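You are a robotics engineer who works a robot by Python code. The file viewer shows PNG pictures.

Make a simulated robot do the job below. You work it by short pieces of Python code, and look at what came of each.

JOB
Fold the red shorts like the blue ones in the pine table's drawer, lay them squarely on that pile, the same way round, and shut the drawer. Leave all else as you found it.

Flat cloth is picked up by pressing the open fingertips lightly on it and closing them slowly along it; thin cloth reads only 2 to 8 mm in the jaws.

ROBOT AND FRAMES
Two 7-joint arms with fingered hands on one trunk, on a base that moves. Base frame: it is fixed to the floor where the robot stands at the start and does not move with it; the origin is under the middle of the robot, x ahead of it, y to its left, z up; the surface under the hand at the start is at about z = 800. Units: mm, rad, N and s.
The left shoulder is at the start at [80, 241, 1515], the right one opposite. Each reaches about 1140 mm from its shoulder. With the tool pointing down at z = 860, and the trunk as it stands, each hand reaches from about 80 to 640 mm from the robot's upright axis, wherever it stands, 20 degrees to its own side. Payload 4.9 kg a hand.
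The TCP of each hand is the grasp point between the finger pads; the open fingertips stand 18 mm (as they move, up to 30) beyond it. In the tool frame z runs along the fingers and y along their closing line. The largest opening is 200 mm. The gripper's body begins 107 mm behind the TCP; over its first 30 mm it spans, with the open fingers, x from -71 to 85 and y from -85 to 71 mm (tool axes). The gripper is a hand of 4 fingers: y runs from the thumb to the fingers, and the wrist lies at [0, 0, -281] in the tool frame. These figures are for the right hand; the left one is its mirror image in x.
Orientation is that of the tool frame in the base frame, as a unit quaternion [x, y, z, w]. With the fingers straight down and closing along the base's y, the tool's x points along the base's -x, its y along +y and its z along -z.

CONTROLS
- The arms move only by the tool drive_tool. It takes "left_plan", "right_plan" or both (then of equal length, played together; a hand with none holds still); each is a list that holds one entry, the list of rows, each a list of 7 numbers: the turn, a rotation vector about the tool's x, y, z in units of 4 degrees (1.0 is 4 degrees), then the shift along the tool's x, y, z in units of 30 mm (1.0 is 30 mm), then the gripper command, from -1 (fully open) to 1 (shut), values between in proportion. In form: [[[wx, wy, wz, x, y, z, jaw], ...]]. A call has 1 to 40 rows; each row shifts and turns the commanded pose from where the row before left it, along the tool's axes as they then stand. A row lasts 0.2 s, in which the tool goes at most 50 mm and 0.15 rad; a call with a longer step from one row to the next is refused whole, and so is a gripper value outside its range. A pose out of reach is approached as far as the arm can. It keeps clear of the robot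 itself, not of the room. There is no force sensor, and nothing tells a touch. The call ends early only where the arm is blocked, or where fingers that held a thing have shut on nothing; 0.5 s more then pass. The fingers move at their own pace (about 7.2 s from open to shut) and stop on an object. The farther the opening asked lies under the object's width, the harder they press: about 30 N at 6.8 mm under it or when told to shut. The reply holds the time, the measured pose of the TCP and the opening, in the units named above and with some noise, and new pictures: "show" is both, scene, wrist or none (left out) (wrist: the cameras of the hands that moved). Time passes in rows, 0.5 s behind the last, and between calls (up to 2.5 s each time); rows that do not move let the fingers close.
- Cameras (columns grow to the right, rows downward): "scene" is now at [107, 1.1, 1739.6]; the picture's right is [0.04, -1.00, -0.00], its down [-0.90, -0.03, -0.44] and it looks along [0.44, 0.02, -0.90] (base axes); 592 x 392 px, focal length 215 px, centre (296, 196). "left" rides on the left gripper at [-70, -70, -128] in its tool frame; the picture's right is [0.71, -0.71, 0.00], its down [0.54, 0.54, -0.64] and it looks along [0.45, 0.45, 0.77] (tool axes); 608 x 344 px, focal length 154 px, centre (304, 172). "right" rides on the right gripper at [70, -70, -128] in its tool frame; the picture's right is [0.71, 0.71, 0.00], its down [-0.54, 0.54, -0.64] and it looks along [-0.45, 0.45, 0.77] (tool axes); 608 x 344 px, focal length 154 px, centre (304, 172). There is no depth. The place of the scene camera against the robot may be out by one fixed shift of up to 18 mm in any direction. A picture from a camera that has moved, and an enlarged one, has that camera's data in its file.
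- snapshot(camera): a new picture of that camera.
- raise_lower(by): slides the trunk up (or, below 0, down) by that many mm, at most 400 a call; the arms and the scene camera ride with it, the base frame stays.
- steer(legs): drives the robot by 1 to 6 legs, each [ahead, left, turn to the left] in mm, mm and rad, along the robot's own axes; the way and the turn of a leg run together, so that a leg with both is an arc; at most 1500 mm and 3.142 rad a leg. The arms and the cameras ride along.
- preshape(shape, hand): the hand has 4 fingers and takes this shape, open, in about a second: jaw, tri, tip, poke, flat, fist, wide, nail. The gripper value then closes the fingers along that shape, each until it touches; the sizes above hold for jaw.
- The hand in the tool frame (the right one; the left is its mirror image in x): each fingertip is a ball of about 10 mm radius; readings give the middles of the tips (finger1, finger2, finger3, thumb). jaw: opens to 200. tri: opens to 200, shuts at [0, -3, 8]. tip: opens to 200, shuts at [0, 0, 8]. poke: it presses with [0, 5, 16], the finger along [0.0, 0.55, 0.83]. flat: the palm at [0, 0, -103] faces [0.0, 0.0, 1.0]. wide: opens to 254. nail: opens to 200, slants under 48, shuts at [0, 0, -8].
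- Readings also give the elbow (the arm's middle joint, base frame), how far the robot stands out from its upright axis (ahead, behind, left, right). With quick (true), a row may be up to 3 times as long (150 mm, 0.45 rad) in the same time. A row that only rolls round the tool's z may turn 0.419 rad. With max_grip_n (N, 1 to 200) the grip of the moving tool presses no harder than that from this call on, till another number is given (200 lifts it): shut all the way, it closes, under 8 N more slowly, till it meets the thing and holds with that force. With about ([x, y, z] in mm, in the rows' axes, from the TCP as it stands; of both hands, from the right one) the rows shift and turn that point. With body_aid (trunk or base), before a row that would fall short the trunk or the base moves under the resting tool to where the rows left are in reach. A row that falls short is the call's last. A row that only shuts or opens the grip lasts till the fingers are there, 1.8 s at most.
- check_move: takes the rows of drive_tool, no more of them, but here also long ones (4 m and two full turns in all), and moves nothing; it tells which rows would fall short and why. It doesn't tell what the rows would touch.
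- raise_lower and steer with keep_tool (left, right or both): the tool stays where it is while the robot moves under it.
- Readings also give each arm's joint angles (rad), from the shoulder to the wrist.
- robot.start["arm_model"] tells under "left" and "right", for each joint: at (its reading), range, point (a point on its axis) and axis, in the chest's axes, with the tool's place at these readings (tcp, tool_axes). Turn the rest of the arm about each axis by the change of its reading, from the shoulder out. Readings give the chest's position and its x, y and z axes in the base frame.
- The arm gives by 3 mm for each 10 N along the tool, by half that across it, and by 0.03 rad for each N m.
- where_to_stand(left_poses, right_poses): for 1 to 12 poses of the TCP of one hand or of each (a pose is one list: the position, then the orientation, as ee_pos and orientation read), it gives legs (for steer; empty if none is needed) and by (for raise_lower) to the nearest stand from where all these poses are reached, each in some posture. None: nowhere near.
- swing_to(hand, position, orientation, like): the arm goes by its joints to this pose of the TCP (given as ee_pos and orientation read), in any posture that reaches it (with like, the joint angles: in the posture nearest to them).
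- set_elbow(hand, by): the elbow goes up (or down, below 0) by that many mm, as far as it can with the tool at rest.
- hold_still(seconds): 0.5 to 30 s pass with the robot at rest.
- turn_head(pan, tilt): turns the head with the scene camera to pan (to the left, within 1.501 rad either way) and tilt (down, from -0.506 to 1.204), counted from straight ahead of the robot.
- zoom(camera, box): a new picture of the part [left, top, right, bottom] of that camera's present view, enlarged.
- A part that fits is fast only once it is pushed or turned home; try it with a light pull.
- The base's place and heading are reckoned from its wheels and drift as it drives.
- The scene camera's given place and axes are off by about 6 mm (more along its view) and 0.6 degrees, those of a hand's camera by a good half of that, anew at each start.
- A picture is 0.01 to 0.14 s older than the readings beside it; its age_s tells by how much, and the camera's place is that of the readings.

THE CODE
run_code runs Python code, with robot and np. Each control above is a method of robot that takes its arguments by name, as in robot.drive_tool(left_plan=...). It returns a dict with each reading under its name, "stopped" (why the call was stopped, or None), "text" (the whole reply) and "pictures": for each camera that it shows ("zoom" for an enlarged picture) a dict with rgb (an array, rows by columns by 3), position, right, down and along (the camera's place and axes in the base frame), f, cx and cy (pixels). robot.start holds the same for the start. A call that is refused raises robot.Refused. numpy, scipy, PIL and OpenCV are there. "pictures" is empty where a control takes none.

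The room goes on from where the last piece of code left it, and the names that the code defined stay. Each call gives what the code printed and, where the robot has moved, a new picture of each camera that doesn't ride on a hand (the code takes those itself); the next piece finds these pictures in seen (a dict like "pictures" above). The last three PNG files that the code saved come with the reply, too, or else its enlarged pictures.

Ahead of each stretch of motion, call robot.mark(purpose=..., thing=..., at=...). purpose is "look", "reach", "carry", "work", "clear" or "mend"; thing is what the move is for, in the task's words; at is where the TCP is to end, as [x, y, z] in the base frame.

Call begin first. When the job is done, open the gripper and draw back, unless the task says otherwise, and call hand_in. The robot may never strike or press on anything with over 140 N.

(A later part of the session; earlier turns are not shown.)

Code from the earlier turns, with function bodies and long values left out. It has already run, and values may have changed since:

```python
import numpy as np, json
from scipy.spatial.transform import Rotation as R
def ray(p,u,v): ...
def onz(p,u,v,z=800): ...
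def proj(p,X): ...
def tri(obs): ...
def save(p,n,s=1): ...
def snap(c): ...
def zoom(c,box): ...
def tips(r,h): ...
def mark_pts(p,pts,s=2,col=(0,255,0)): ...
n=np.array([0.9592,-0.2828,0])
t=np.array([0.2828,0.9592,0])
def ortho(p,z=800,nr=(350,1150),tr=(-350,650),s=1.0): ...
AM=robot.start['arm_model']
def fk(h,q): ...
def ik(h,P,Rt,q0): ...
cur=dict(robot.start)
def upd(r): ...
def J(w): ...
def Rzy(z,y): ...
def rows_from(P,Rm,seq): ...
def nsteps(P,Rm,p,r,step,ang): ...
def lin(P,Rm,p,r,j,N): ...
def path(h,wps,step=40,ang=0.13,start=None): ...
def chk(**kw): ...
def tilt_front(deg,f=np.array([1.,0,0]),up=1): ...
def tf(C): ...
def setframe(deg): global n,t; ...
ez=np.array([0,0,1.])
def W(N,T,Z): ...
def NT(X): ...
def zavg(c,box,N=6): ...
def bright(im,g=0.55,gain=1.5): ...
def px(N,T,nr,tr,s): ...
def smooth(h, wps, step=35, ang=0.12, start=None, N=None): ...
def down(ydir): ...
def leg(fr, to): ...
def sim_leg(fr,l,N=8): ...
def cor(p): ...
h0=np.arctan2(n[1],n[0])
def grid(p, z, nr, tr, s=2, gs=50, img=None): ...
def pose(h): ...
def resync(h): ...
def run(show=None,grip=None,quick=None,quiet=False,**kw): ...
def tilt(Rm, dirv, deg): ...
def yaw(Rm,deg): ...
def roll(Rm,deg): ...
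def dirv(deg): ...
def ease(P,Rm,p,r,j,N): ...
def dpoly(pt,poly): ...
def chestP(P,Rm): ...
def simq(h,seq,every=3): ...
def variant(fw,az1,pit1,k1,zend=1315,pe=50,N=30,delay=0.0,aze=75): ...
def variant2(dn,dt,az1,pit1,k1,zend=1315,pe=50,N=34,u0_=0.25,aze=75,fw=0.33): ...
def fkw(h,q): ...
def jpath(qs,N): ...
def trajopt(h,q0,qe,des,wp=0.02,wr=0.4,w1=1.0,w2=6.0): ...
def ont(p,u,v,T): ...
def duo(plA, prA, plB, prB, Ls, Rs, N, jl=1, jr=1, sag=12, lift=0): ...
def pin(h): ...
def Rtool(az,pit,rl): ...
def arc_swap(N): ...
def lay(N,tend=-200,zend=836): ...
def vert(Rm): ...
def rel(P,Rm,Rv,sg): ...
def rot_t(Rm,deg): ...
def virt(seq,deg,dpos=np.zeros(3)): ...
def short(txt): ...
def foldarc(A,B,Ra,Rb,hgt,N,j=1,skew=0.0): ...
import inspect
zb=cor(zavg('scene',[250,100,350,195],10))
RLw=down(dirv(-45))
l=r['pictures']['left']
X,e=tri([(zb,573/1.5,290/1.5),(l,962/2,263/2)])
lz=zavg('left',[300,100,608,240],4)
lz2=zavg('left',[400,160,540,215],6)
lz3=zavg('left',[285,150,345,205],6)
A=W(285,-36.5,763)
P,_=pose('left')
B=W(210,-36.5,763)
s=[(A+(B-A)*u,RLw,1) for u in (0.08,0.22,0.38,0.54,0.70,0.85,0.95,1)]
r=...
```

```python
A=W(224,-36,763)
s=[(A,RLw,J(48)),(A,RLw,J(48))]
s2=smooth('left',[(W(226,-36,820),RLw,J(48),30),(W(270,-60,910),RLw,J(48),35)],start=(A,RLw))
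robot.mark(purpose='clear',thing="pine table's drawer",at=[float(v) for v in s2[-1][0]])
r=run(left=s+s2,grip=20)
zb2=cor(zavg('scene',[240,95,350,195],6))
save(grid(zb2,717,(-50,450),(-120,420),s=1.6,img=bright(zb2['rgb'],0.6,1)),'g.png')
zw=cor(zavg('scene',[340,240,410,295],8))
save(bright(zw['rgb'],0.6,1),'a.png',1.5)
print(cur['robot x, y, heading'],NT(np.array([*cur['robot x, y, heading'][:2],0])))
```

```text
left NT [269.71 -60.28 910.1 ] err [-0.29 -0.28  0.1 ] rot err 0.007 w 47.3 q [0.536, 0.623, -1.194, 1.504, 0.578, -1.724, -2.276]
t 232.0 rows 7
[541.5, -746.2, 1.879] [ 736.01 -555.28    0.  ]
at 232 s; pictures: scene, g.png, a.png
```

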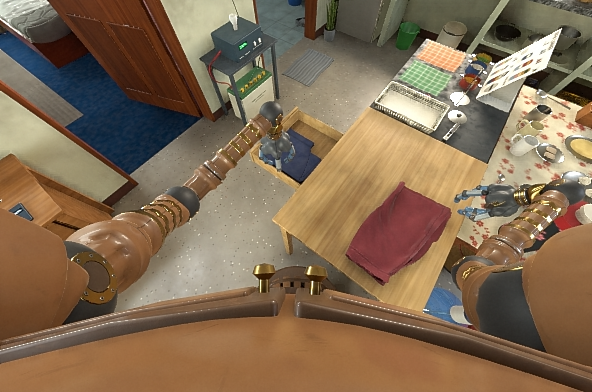

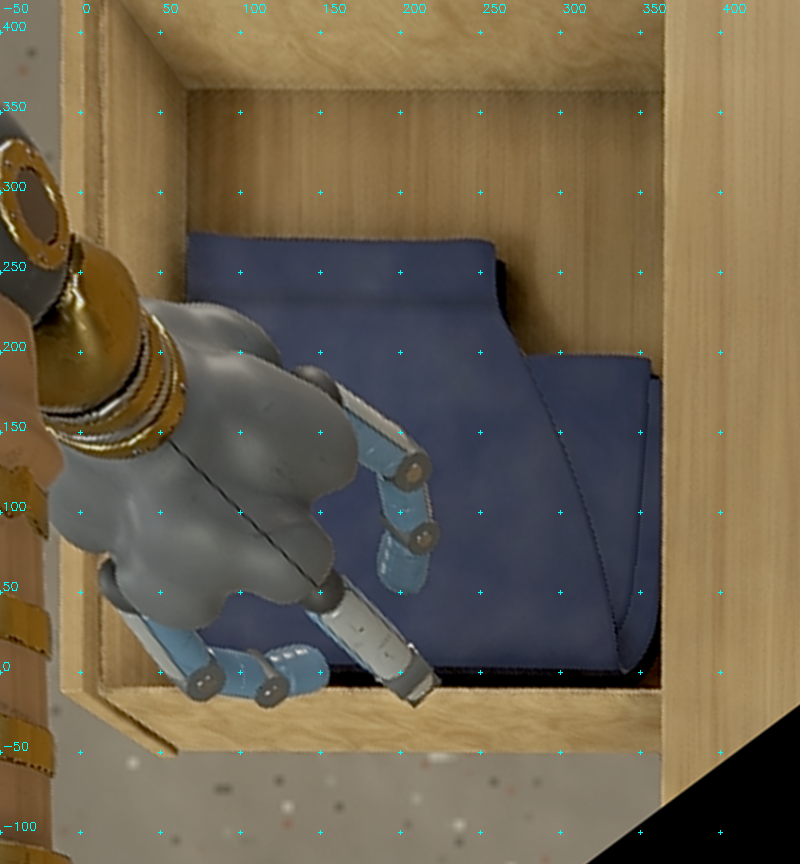

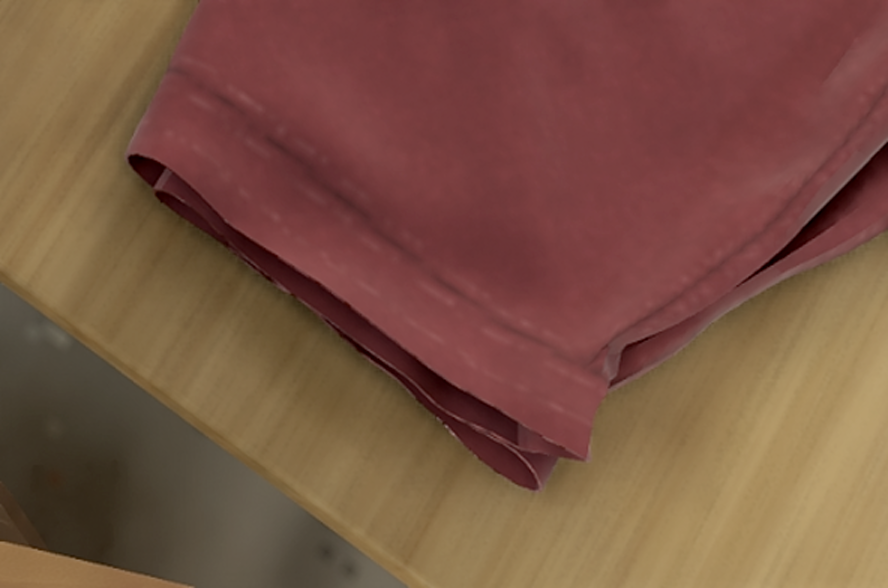

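```python
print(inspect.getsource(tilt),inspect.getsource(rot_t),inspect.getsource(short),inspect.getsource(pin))
def lean(Rm,dn,dt):
    # tool axis points toward +n by dn deg and toward +t by dt deg
    v=n*np.tan(np.radians(dn))+t*np.tan(np.radians(dt))-ez;v/=np.linalg.norm(v)
    ax=np.cross(Rm[:,2],v);s_=np.linalg.norm(ax)
    return Rm if s_<1e-9 else R.from_rotvec(ax/s_*np.arcsin(s_)).as_matrix()@Rm
RL0=lean(down(dirv(-45)),10,5);RR0=lean(down(dirv(135)),-10,5)
RL1=lean(down(dirv(-45)),10,5);RR1=lean(down(dirv(135)),-10,5)
base=np.array([*cur['robot x, y, heading'][:2],0]);hd=cur['robot x, y, heading'][2]
deg=np.degrees(h0+np.pi/2-hd);print(deg)
for st in [(790,-510),(780,-495)]:
    dpos=W(*st,0)-base
    sl=[(W(750,-201,900),RL0,J(44)),(W(750,-201,820),RL0,1)]+foldarc(W(755,-196,820),W(755,306,850),RL0,RL1,185,10)
    sr=[(W(914,-207,900),RR0,J(44)),(W(914,-207,820),RR0,1)]+foldarc(W(909,-202,820),W(909,312,850),RR0,RR1,185,10)
    print(st,short(chk(left=virt(sl,deg,dpos),right=virt(sr,deg,dpos))))
```

```text
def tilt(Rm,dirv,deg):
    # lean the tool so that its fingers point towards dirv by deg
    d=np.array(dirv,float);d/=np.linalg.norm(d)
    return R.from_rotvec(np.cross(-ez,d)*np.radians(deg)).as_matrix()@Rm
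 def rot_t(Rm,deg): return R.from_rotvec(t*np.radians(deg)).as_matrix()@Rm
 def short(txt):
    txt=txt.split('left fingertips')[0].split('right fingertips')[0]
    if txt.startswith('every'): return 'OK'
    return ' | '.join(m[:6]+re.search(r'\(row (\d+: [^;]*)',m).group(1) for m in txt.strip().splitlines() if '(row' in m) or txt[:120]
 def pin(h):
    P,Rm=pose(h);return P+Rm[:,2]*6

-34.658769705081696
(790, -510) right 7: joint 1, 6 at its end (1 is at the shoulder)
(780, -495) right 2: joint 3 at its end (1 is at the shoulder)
at 232 s; pictures: scene
```

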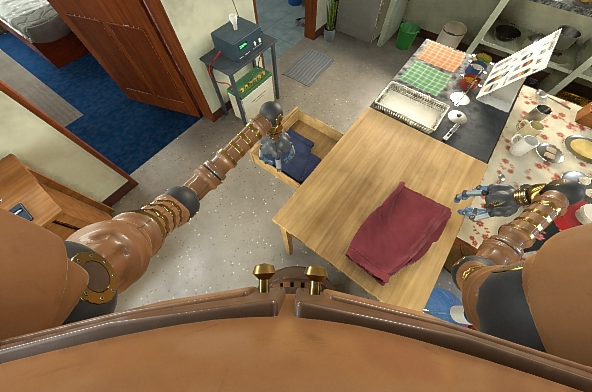

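```python
print(AM['right']['range'],AM['left']['range'])
def cross(tl0,tlm,tl1,aL=-45,aR=135,out=10,hg=185,N=12,tend=309):
    res={}
    for h,a,o,nn,t0 in (('left',aL,out,755,-196),('right',aR,-out,909,-202)):
        A=W(nn,t0,820);B=W(nn,tend+(t0+199),850)
        arc=foldarc(A,B,np.eye(3),np.eye(3),hg,N)
        seq=[]
        for k,(p,_,j) in enumerate(arc):
            u=(k+1)/N;tl=np.interp(u,[0,.4,.6,1],[tl0,tlm,tlm,tl1])
            seq.append((p,lean(down(dirv(a)),o,tl),1))
        res[h]=[(A+ez*80,lean(down(dirv(a)),o,tl0),J(44)),(A,lean(down(dirv(a)),o,tl0),1)]+seq
    return res
for st in [(790,-510),(800,-530),(810,-550)]:
    dpos=W(*st,0)-base
    for tl in [(5,15,10),(5,25,10),(10,30,15)]:
        c=cross(*tl)
        print(st,tl,short(chk(left=virt(c['left'],deg,dpos),right=virt(c['right'],deg,dpos))))
c=cross(5,25,10);dpos=W(800,-530,0)-base
simq('right',virt(c['right'],deg,dpos),2);simq('left',virt(c['left'],deg,dpos),2)
```

```text
[[-1.8675, 1.8675], [-1.15192, 2.16421], [-2.56563, 2.56563], [0.03491, 2.56563], [-2.86234, 2.86234], [-2.00713, 2.00713], [-3.00197, 3.00197]] [[-1.8675, 1.8675], [-1.15192, 2.16421], [-2.56563, 2.56563], [0.03491, 2.56563], [-2.86234, 2.86234], [-2.00713, 2.00713], [-3.00197, 3.00197]]
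(790, -510) (5, 15, 10) OK
(790, -510) (5, 25, 10) OK
(790, -510) (10, 30, 15) OK
(800, -530) (5, 15, 10) OK
(800, -530) (5, 25, 10) OK
(800, -530) (10, 30, 15) OK
(810, -550) (5, 15, 10) OK
(810, -550) (5, 25, 10) OK
(810, -550) (10, 30, 15) OK
0 [ 0.42 -0.57 -0.48  2.33 -0.08 -1.73 -0.82] 0.0
2 [ 0.41 -0.6  -0.43  2.23 -0.06 -1.52 -0.85] 0.0
4 [ 0.42 -0.52 -0.51  2.36 -0.08 -1.59 -0.81] 0.0
6 [ 0.45 -0.23 -0.63  2.33 -0.04 -1.69 -0.66] 0.0
8 [ 0.4   0.15 -0.65  2.02  0.13 -1.68 -0.48] 0.0
10 [ 0.3   0.42 -0.6   1.56  0.29 -1.53 -0.43] 0.0
12 [ 0.18  0.61 -0.57  1.09  0.41 -1.35 -0.48] 0.0
13 [ 0.12  0.69 -0.55  0.87  0.46 -1.28 -0.52] 0.0
0 [ 1.3   0.69 -2.38  2.28  0.43 -1.53 -1.07] 0.0
2 [ 1.31  0.69 -2.46  2.17  0.31 -1.39 -1.06] 0.0
4 [ 1.27  0.69 -2.31  2.31  0.26 -1.52 -1.09] 0.0
6 [ 1.09  0.66 -1.96  2.27  0.31 -1.58 -1.21] 0.0
8 [ 0.81  0.75 -1.61  1.97  0.49 -1.47 -1.31] 0.0
10 [ 0.56  0.85 -1.43  1.5   0.69 -1.28 -1.47] 0.0
12 [ 0.32  0.9  -1.33  1.01  0.88 -1.11 -1.69] 0.0
13 [ 0.19  0.93 -1.27  0.76  0.98 -1.06 -1.82] 0.0
at 232 s; pictures: scene
```

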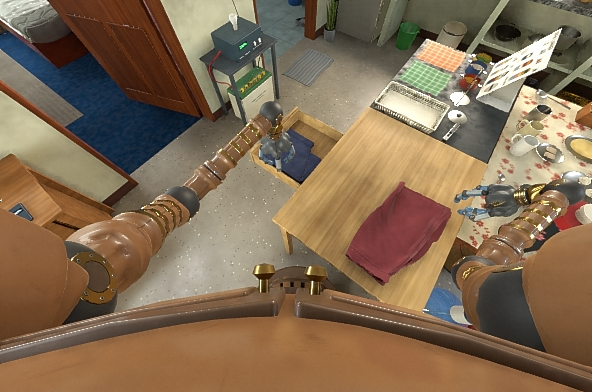

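```python
to=[*W(805,-530,0)[:2],h0+np.pi/2]
lg=leg(cur['robot x, y, heading'],to);print(lg)
robot.mark(purpose='reach',thing='red shorts (waistband)',at=[float(v) for v in W(750,-201,820)])
r=upd(robot.steer(legs=[lg],keep_tool='right'))
print(r['stopped']);print(r['text'][-600:])
resync('left');resync('right')
print(NT(np.array([*cur['robot x, y, heading'][:2],0])),np.degrees(cur['robot x, y, heading'][2]-h0))
print(NT(pose('left')[0]),NT(pose('right')[0]),cur['left_joint angles'],cur['right_joint angles'])
save(snap('scene'),'s.png',2)
```

```text
[3.6325404760027067, -74.52110312907863, -0.6049096460441397]
None
0, 891.2]
right_orientation: [0.066, 0.974, 0.051, -0.211]
right_gripper_width: 47.9
right_shape: jaw
right_fingertips: [[33.5, -0.1, 7.7], [-0.3, 33.9, 7.6], [-34.8, -0.1, 7.6], [-0.1, -34.4, 8.2]]
right_joint angles: [0.454, 0.644, -0.583, 1.038, 0.773, -1.573, -0.122]
right_elbow: [1055.0, -510.0, 1178.0]
trunk travel left (down, up): [-532.0, 308.0]
robot x, y, heading: [612.1, -742.9, 1.27]
stands out: [860.0, 300.0, 440.0, 420.0]
chest position: [617.0, -738.5, 1514.2]
chest axes: [[0.2987, 0.9543, -0.0048], [-0.9543, 0.2987, 0.0005], [0.0019, 0.0044, 1.0]]
head pan, tilt: [0.037, 1.115]
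[ 802.56 -531.48    0.  ] 89.76563998161457
[707.2  142.28 909.8 ] [1039.71  241.54  891.2 ] [0.536, 0.625, -1.194, 1.508, 0.579, -1.73, -2.274] [0.454, 0.644, -0.583, 1.038, 0.773, -1.573, -0.122]
at 237 s; pictures: scene, s.png
```

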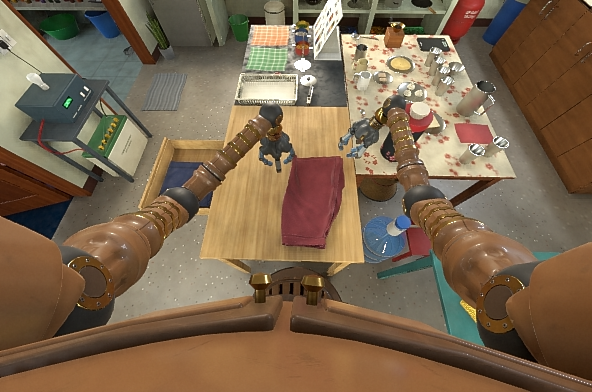

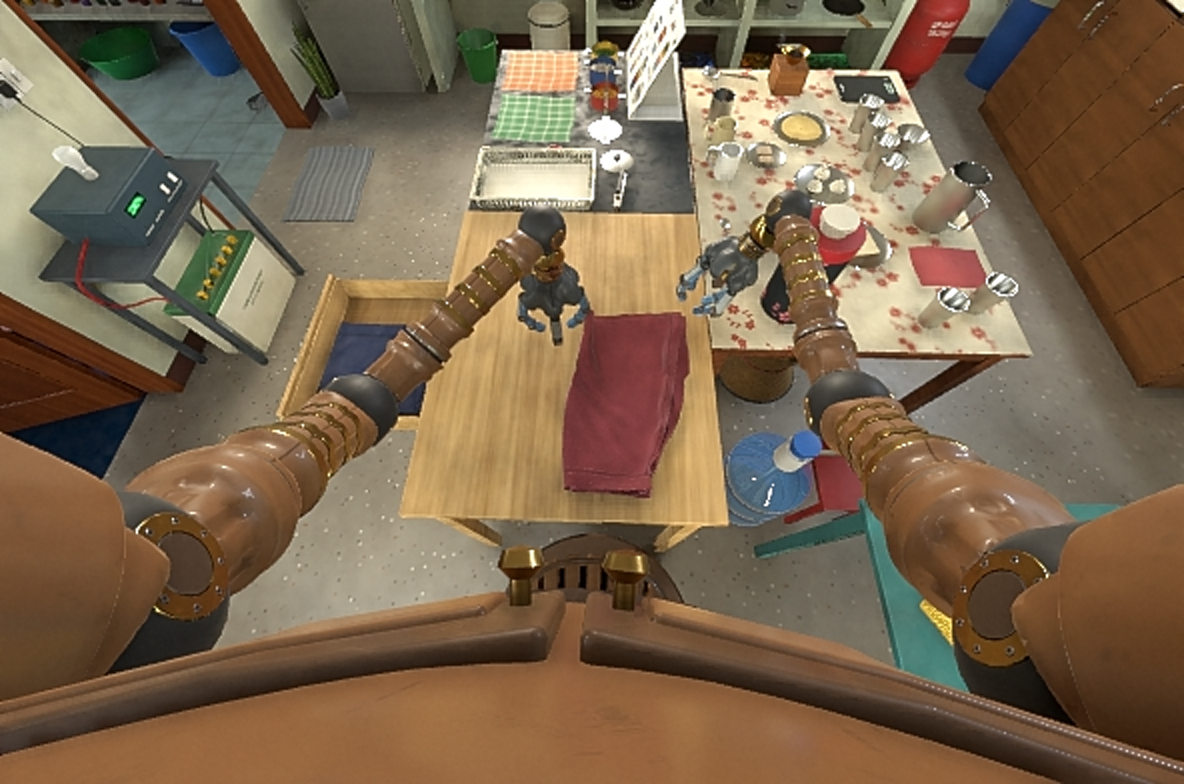

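```python
z=cor(zavg('scene',[255,145,365,260],8))
save(grid(z,803,(650,1120),(-300,330),s=1.8,img=bright(z['rgb'],0.75,1.0)),'g.png')
zw2=cor(zavg('scene',[274,220,334,260],8))
save(bright(zw2['rgb'],0.6,1),'a.png',1.5)
```

```text
at 237 s; pictures: g.png, a.png
```

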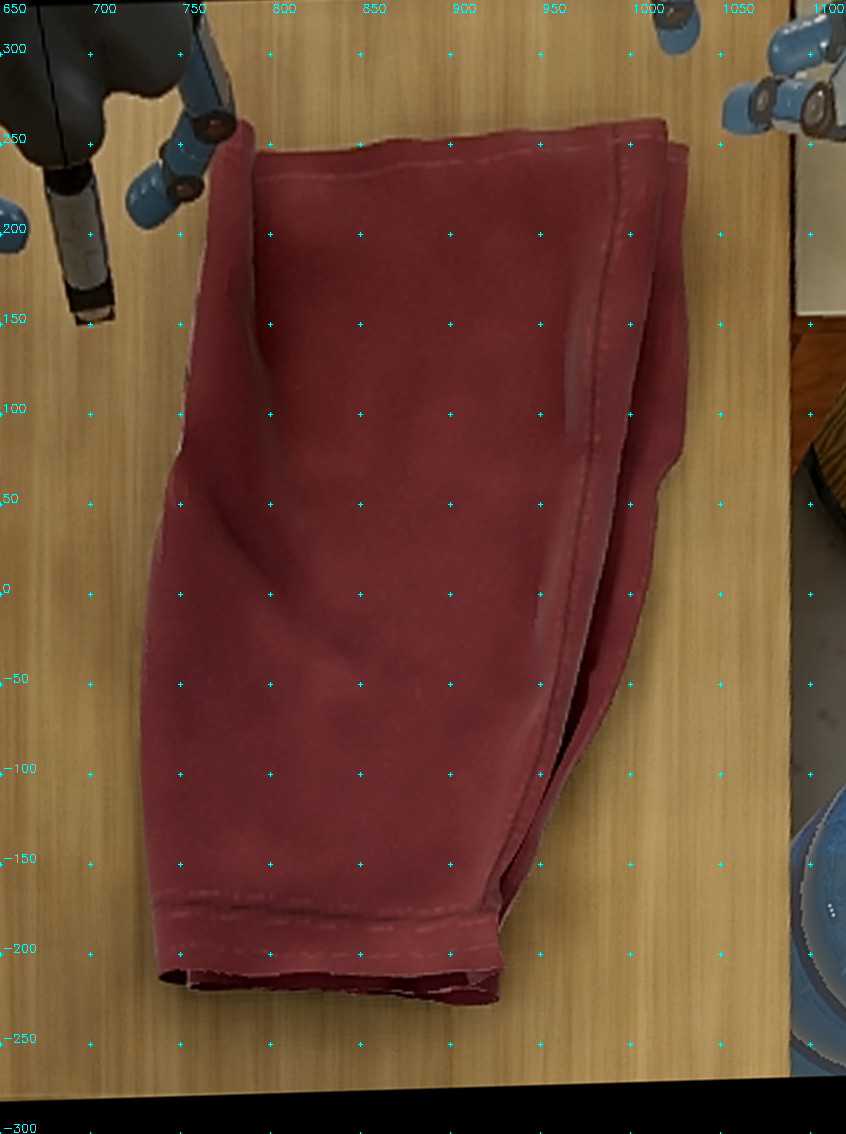

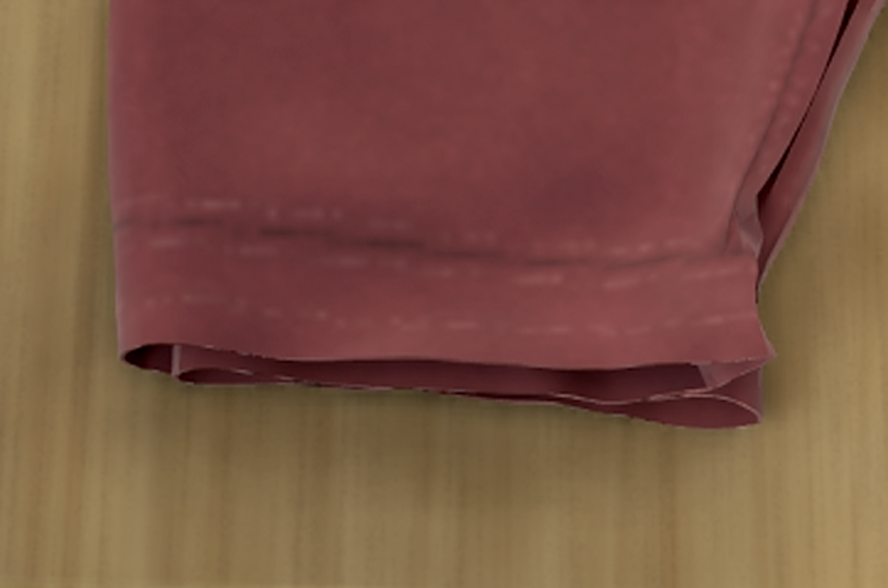

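```python
RL0=lean(down(dirv(-45)),10,5);RR0=lean(down(dirv(135)),-10,5)
gl=W(755,-203,818);gr=W(911,-208,818)
al=gl-RL0[:,2]*62;ar=gr-RR0[:,2]*62
sl=smooth('left',[(al+t*60+ez*22,RL0,J(48)),(al,RL0,J(48),25)],N=13)
sr=smooth('right',[(ar+t*60+ez*22+n*10,RR0,J(48)),(ar,RR0,J(48),25)],N=13)
c=cross(5,17,10)
rest_l=[(gl,RL0,1)]+c['left'][2:];rest_r=[(gr,RR0,1)]+c['right'][2:]
res=short(chk(left=sl+rest_l,right=sr+rest_r));print(res)
print(max(np.linalg.norm(a[0]-b[0]) for a,b in zip(sr,sr[1:])))
if res=='OK':
    robot.mark(purpose='reach',thing='red shorts (waistband)',at=[float(v) for v in gr])
    r=run(left=sl,right=sr,show='wrist')
    save(r['pictures']['left'],'l.png',2);save(r['pictures']['right'],'r.png',2)
```

```text
OK
45.69616206331506
left NT [ 744.57 -209.78  878.6 ] err [ 0.29 -1.45 -0.23] rot err 0.002 w 47.3 q [0.08, -0.506, -0.393, 2.265, -0.044, -1.663, -2.103]
right NT [ 920.97 -213.88  878.5 ] err [-0.75 -0.56 -0.33] rot err 0.004 w 48.1 q [0.094, -0.541, -0.262, 2.302, 0.031, -1.67, -0.661]
t 243.3 rows 13
at 243 s; pictures: scene, l.png, r.png
```

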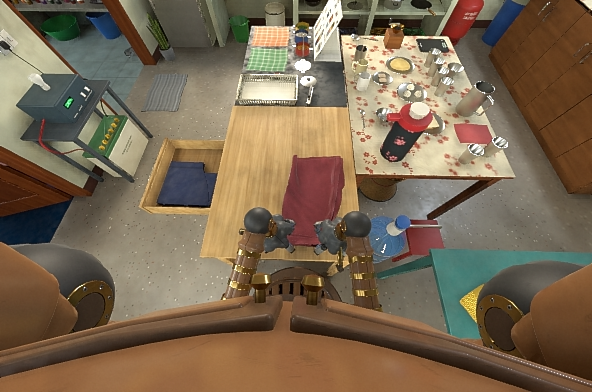

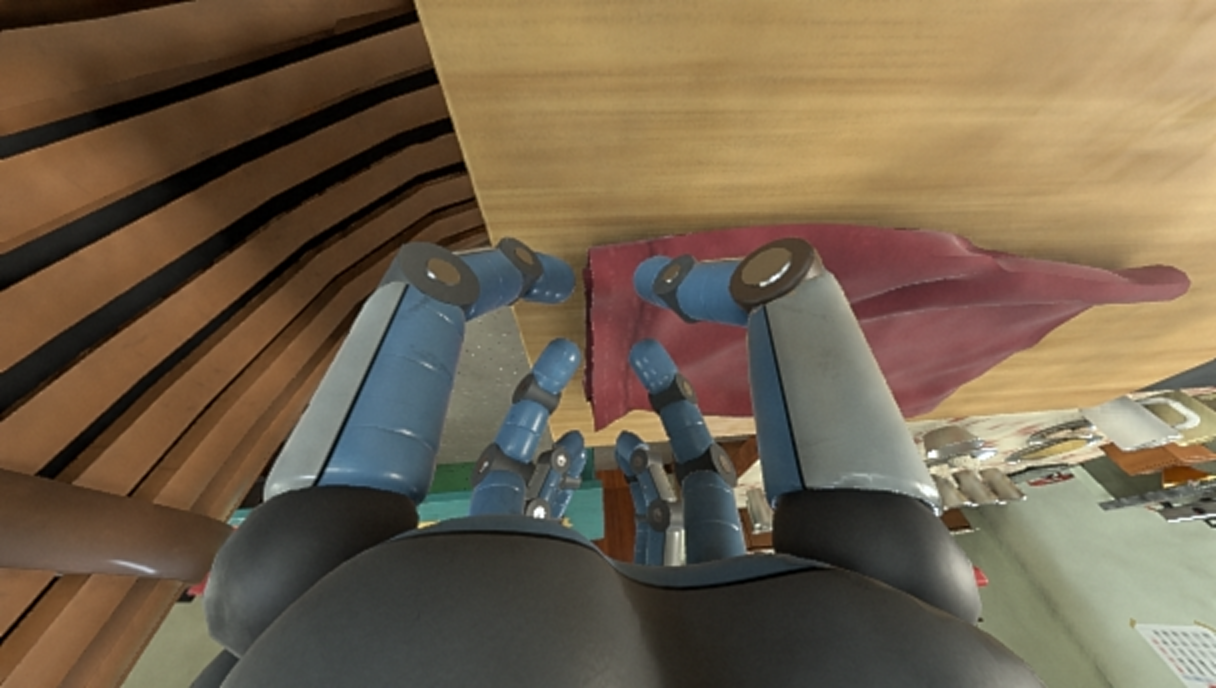

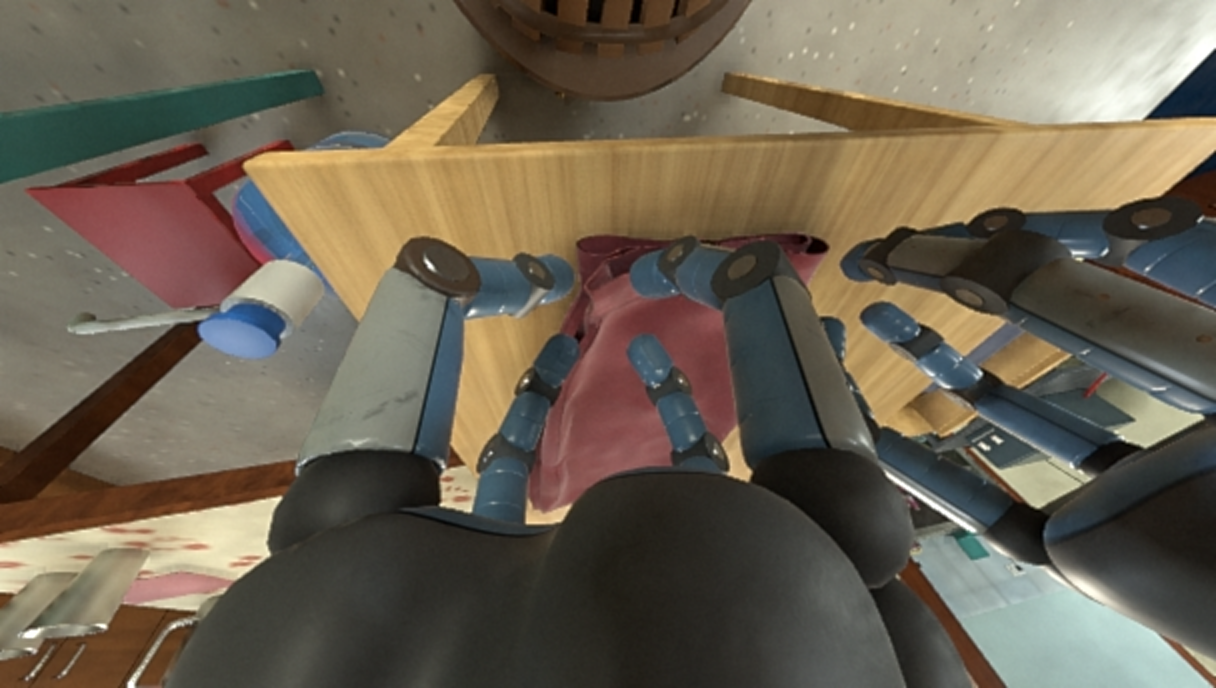

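```python
l=r['pictures']['left'];rr=r['pictures']['right']
rz=zavg('right',[275,105,425,175],5);save(bright(rz['rgb'],0.6,1),'a.png',2)
X,e=tri([(l,597/2,430/2),(rr,583/2,290/2)]);print('top side corner',NT(X),e)
X,e=tri([(l,590/2,248/2),(rr,828/2,247/2)]);print('centre corner',NT(X),e)
X,e=tri([(zw2,762/1.5,420/1.5),(rr,577/2,243/2)]);print('bottom side corner',NT(X),e)
X,e=tri([(zw2,775/1.5,355/1.5),(rr,583/2,290/2)]);print('top side corner',NT(X),e)
for zz in (803,810): print(NT(onz(rr,577/2,243/2,zz)),NT(onz(rr,610/2,236/2,zz)),NT(onz(rr,790/2,236/2,zz)))
```

```text
top side corner [ 929.66 -218.78  848.36] [array([-0.5, -0.3]), array([-0.2,  1.1])]
centre corner [ 738.68 -214.27  811.83] [array([1.4, 0.5]), array([ 0.7, -1.2])]
bottom side corner [ 927.62 -225.18  800.67] [array([-0.2,  0.1]), array([-0.1,  0.1])]
top side corner [ 927.8  -214.63  839.48] [array([ 2. , -1.1]), array([ 0.7, -0.4])]
[ 927.73 -226.41  803.  ] [ 905.41 -229.58  803.  ] [ 768.   -219.07  803.  ]
[ 928.24 -229.93  810.  ] [ 906.73 -232.99  810.  ] [ 774.3  -222.86  810.  ]
at 243 s; pictures: a.png
```

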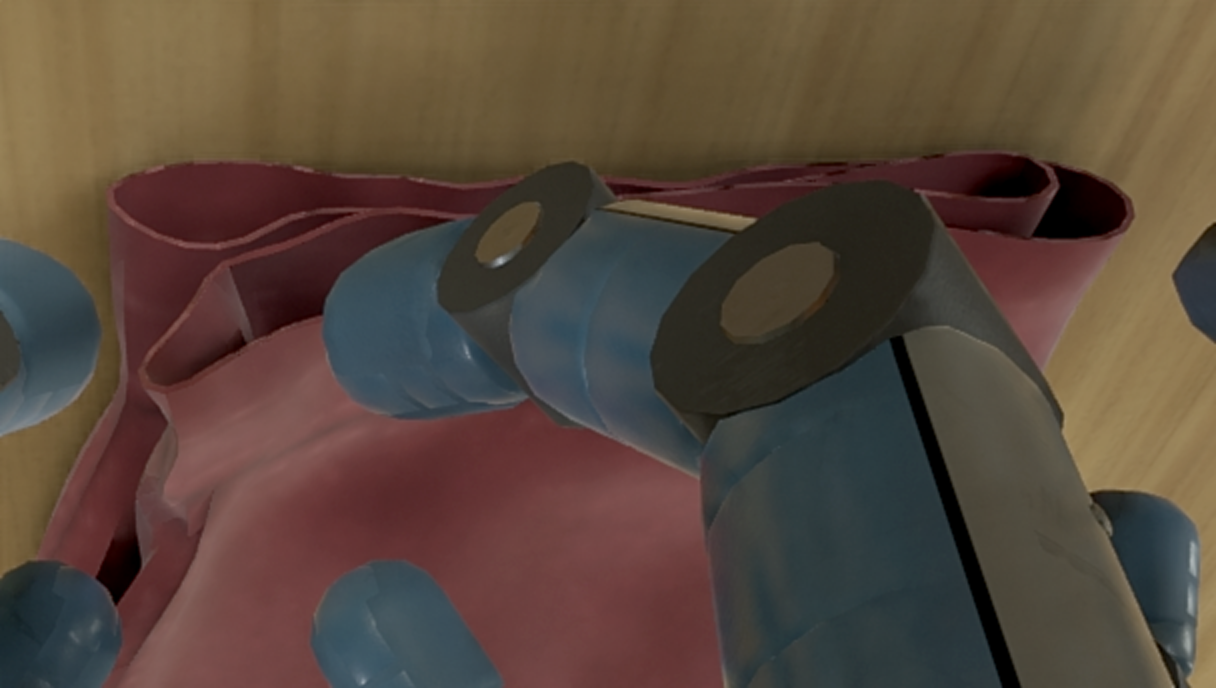

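```python
gl0=W(751,-205,824);gr0=W(916,-212,824)
gl1=W(758,-198,819.5);gr1=W(909,-205,819.5)
PL,_=pose('left');PR,_=pose('right')
def dn(P,G,Rm,j): return [(P+(G-P)*u,Rm,j) for u in (0.35,0.68,0.9,1)]
sl=dn(PL,gl0,RL0,J(56));sr=dn(PR,gr0,RR0,J(56))
sl+=lin(gl0,RL0,gl1,RL0,1,8)+[(gl1,RL0,1)]*3
sr+=lin(gr0,RR0,gr1,RR0,1,8)+[(gr1,RR0,1)]*3
print(short(chk(left=sl,right=sr)))
robot.mark(purpose='reach',thing='red shorts (waistband)',at=[float(v) for v in gr1])
r=run(left=sl,right=sr,grip=20,show='wrist')
print(r['left_fingertips'],r['right_fingertips'])
save(r['pictures']['left'],'l.png',2)
rz=zavg('right',[255,105,425,195],4);save(bright(rz['rgb'],0.6,1),'a.png',2)
lz=zavg('left',[245,110,385,200],4);save(bright(lz['rgb'],0.6,1),'b.png',2)
```

```text
OK
left NT [ 758.98 -200.14  821.4 ] err [ 0.98 -2.14  1.9 ] rot err 0.003 w 2.9 q [0.087, -0.482, -0.401, 2.11, -0.035, -1.531, -2.093]
right NT [ 907.85 -206.18  821.4 ] err [-1.15 -1.18  1.9 ] rot err 0.005 w 2.0 q [0.087, -0.522, -0.271, 2.152, 0.03, -1.534, -0.649]
t 246.8 rows 15
[[-9.1, -1.7, 7.9], [-0.4, 12.9, 8.5], [17.9, -0.7, 8.0], [-0.4, -10.5, 7.5]] [[13.8, -0.4, 8.8], [0.3, 16.6, 7.8], [-10.7, -0.1, 8.6], [-0.3, -6.6, 7.5]]
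at 252 s; pictures: scene, l.png, a.png, b.png
```

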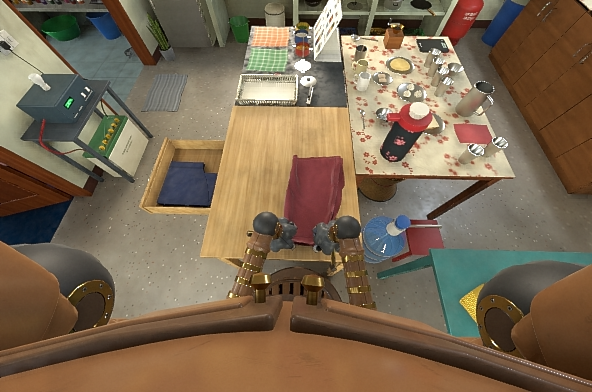

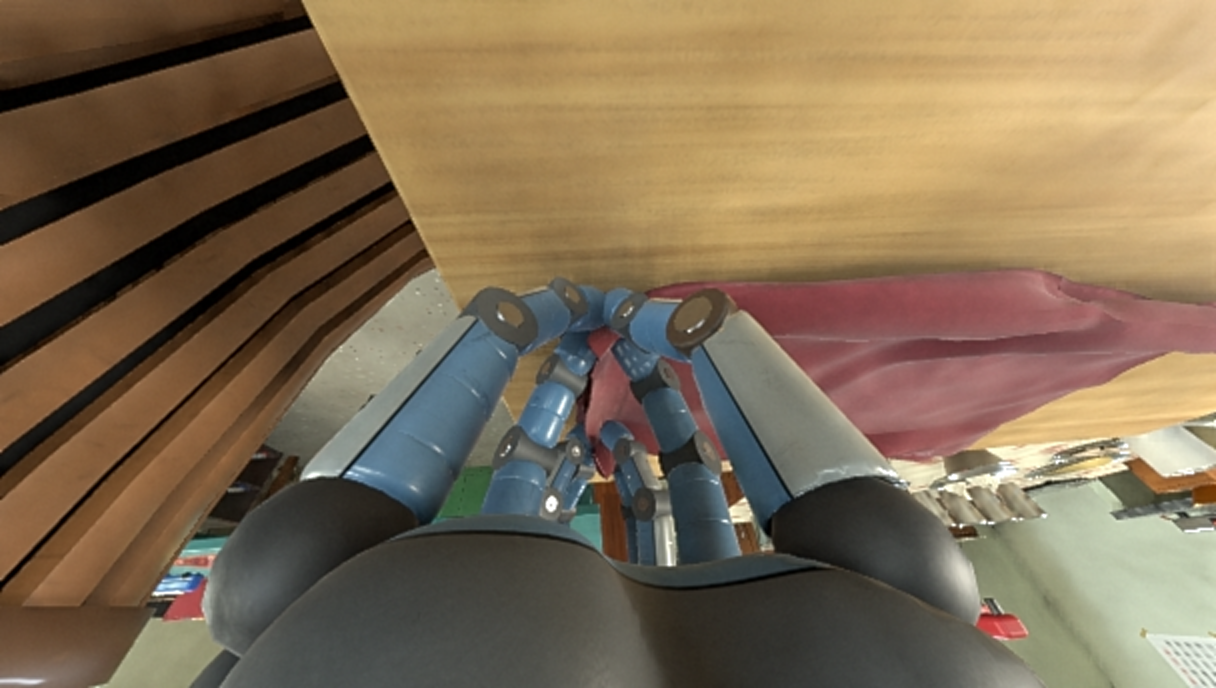

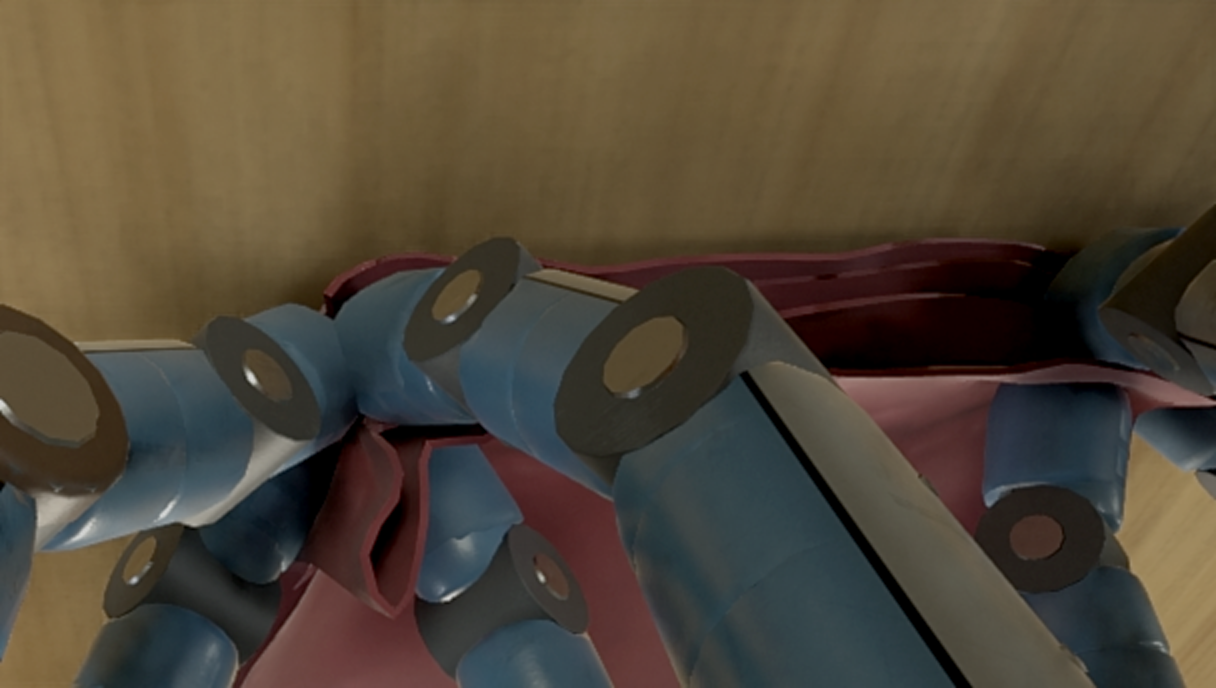

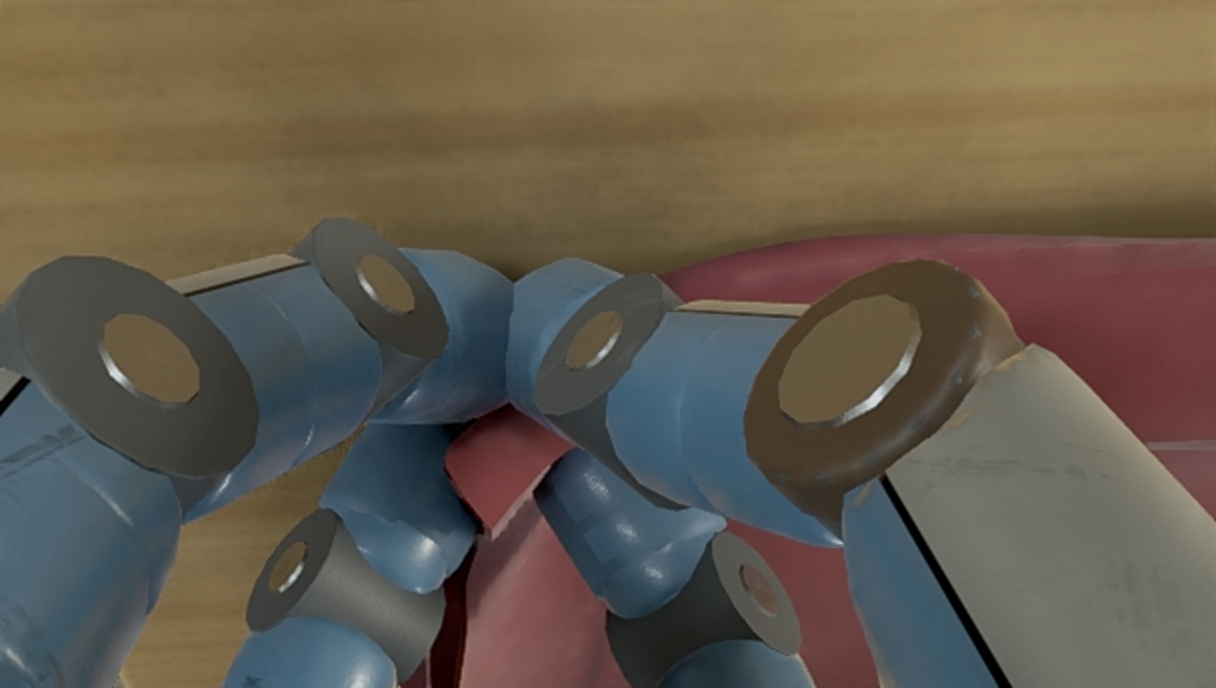

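```python
d=ez*45+t*16
sl=[(gl1+d*u,RL0,1) for u in (0.2,0.55,1)];sr=[(gr1+d*u,RR0,1) for u in (0.2,0.55,1)]
robot.mark(purpose='work',thing='red shorts (cross fold)',at=[float(v) for v in W(909,305,850)])
r=run(left=sl,right=sr,grip=20,show='wrist')
rz=zavg('right',[235,85,445,205],4);save(bright(rz['rgb'],0.6,1),'a.png',2)
lz=zavg('left',[225,100,435,220],4);save(bright(lz['rgb'],0.6,1),'b.png',2)
zw3=cor(zavg('scene',[270,205,340,262],6));save(bright(zw3['rgb'],0.6,1),'c.png',1.5)
```

```text
left NT [ 758.39 -183.17  864.1 ] err [ 0.39 -1.17 -0.4 ] rot err 0.003 w 2.5 q [0.058, -0.429, -0.403, 2.187, -0.026, -1.651, -2.054]
right NT [ 908.11 -189.58  863.8 ] err [-0.89 -0.58 -0.7 ] rot err 0.004 w 1.3 q [0.089, -0.478, -0.288, 2.229, 0.03, -1.655, -0.625]
t 253.4 rows 3
at 254 s; pictures: scene, a.png, b.png, c.png
```

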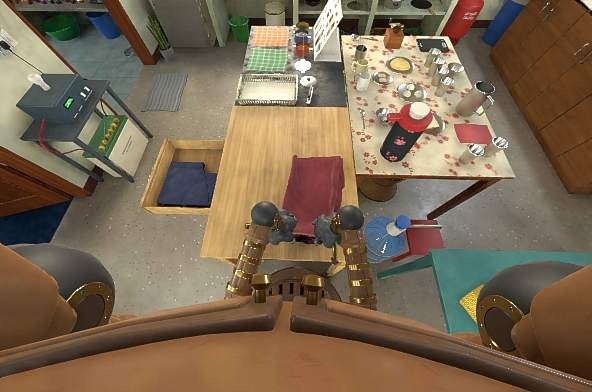

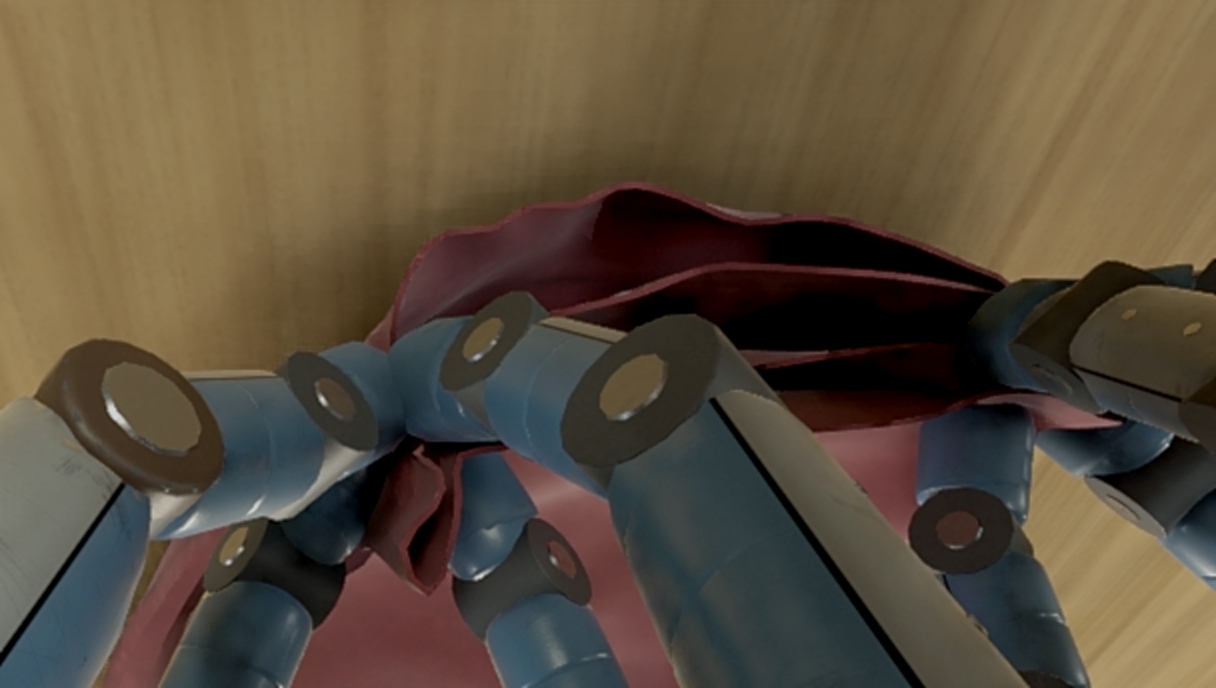

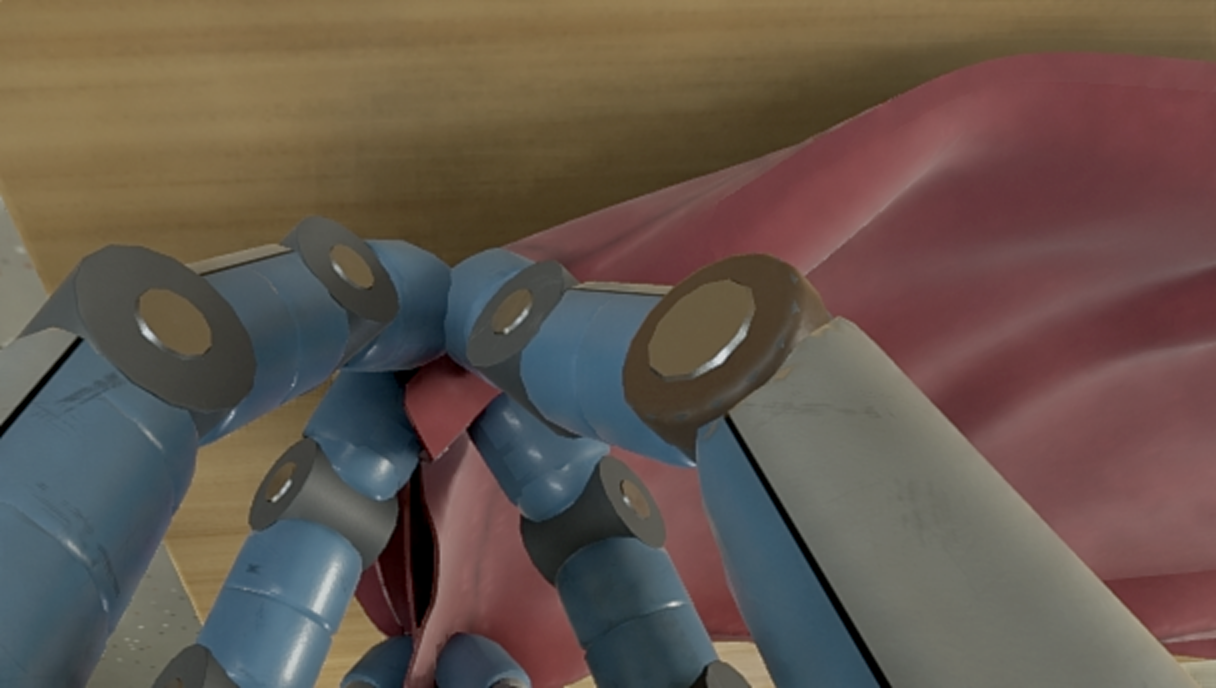

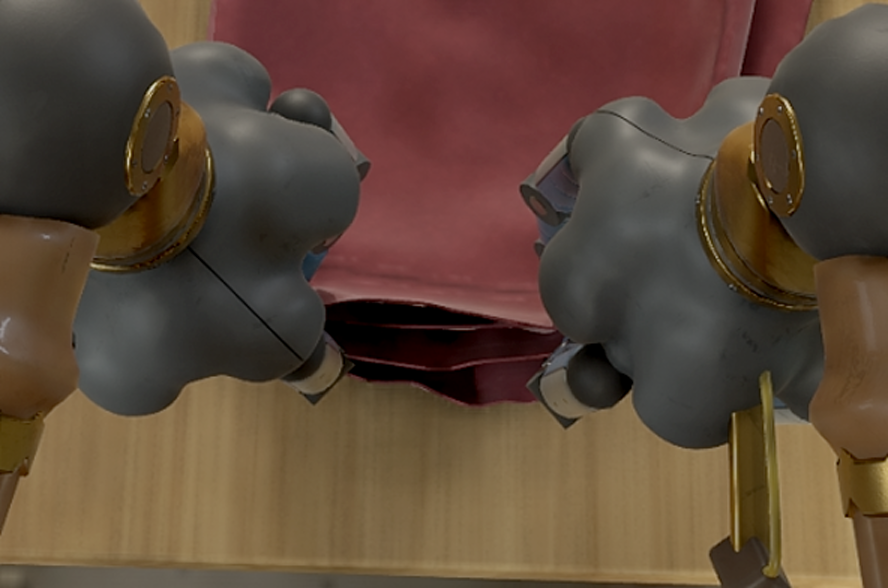

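```python
for nm,a,b in [('lowest kink',(635,186),(475,405)),('third',(715,266),(445,367))]:
    X,e=tri([(rz,a[0]/2,a[1]/2),(zw3,b[0]/1.5,b[1]/1.5)]);print(nm,NT(X),e)
for zz in (803,820,835): print(zz,NT(onz(rz,435/2,240/2,zz)),NT(onz(rz,397/2,320/2,zz)))
rz2=zavg('right',[280,110,350,175],6);save(bright(rz2['rgb'],0.5,1),'a.png',2)
```

```text
lowest kink [ 850.02 -215.75  816.73] [array([-0.6,  1.1]), array([-0.3,  0.8])]
third [ 836.6  -204.58  832.61] [array([-1.2,  1.9]), array([-0.7,  1.3])]
803 [ 888.98 -200.01  803.  ] [ 897.63 -179.68  803.  ]
820 [ 892.8  -209.48  820.  ] [ 900.62 -191.09  820.  ]
835 [ 896.17 -217.84  835.  ] [ 903.27 -201.16  835.  ]
at 254 s; pictures: a.png
```

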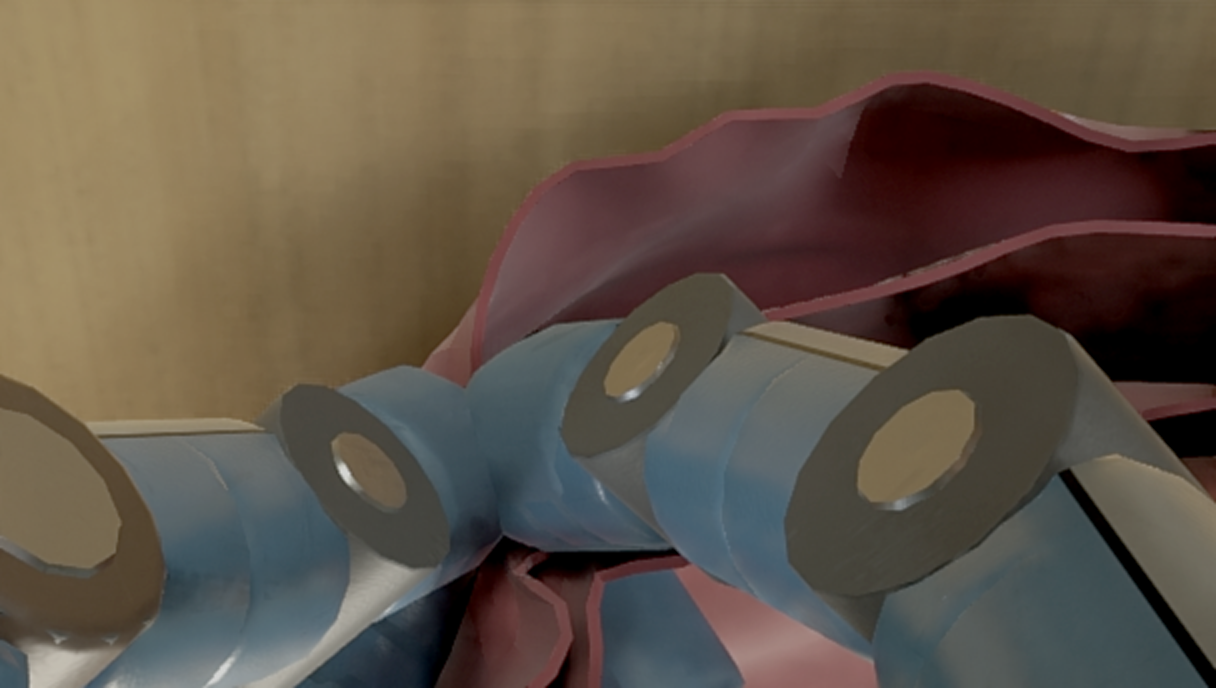

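```python
from scipy.interpolate import CubicSpline
keyt=np.array([-182,-140,-60,55,170,260,300.]);keyz=np.array([864,930,985,1008,985,915,852.])
ds=np.r_[0,np.cumsum(np.hypot(np.diff(keyt),np.diff(keyz)))];cs=CubicSpline(ds,np.c_[keyt,keyz])
N=19;sl=[];sr=[]
for k in range(1,N+1):
    u=k/N;s_=0.55*u+0.45*u*u*(3-2*u);tt,zz=cs(s_*ds[-1])
    tl=np.interp(s_,[0,.35,.6,1],[5,17,17,8])
    sl.append((W(758-3*s_,tt,zz),lean(down(dirv(-45)),10,tl),1))
    sr.append((W(909+3*s_,tt-7+13*s_,zz),lean(down(dirv(135)),-10,tl),1))
res=short(chk(left=sl,right=sr));print(res,ds[-1])
if res=='OK':
    robot.mark(purpose='work',thing='red shorts (cross fold)',at=[float(v) for v in sr[-1][0]])
    r=run(left=sl,right=sr,grip=20,show='wrist')
    save(r['pictures']['left'],'l.png',2);save(r['pictures']['right'],'r.png',2)
    z=cor(zavg('scene',[255,120,365,235],8))
    save(grid(z,815,(650,1120),(-100,420),s=1.8,img=bright(z['rgb'],0.75,1.0)),'g.png')
```

```text
OK 598.5110410195742
left NT [757.1  300.59 854.  ] err [2.1  0.59 2.  ] rot err 0.008 w 2.5 q [-0.023, 0.691, -0.38, 0.864, 0.368, -1.326, -2.058]
right NT [909.63 308.22 853.5 ] err [-2.37  2.22  1.5 ] rot err 0.004 w 1.1 q [0.007, 0.693, -0.307, 0.846, 0.337, -1.342, -0.593]
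t 257.8 rows 19
at 258 s; pictures: scene, l.png, r.png, g.png
```

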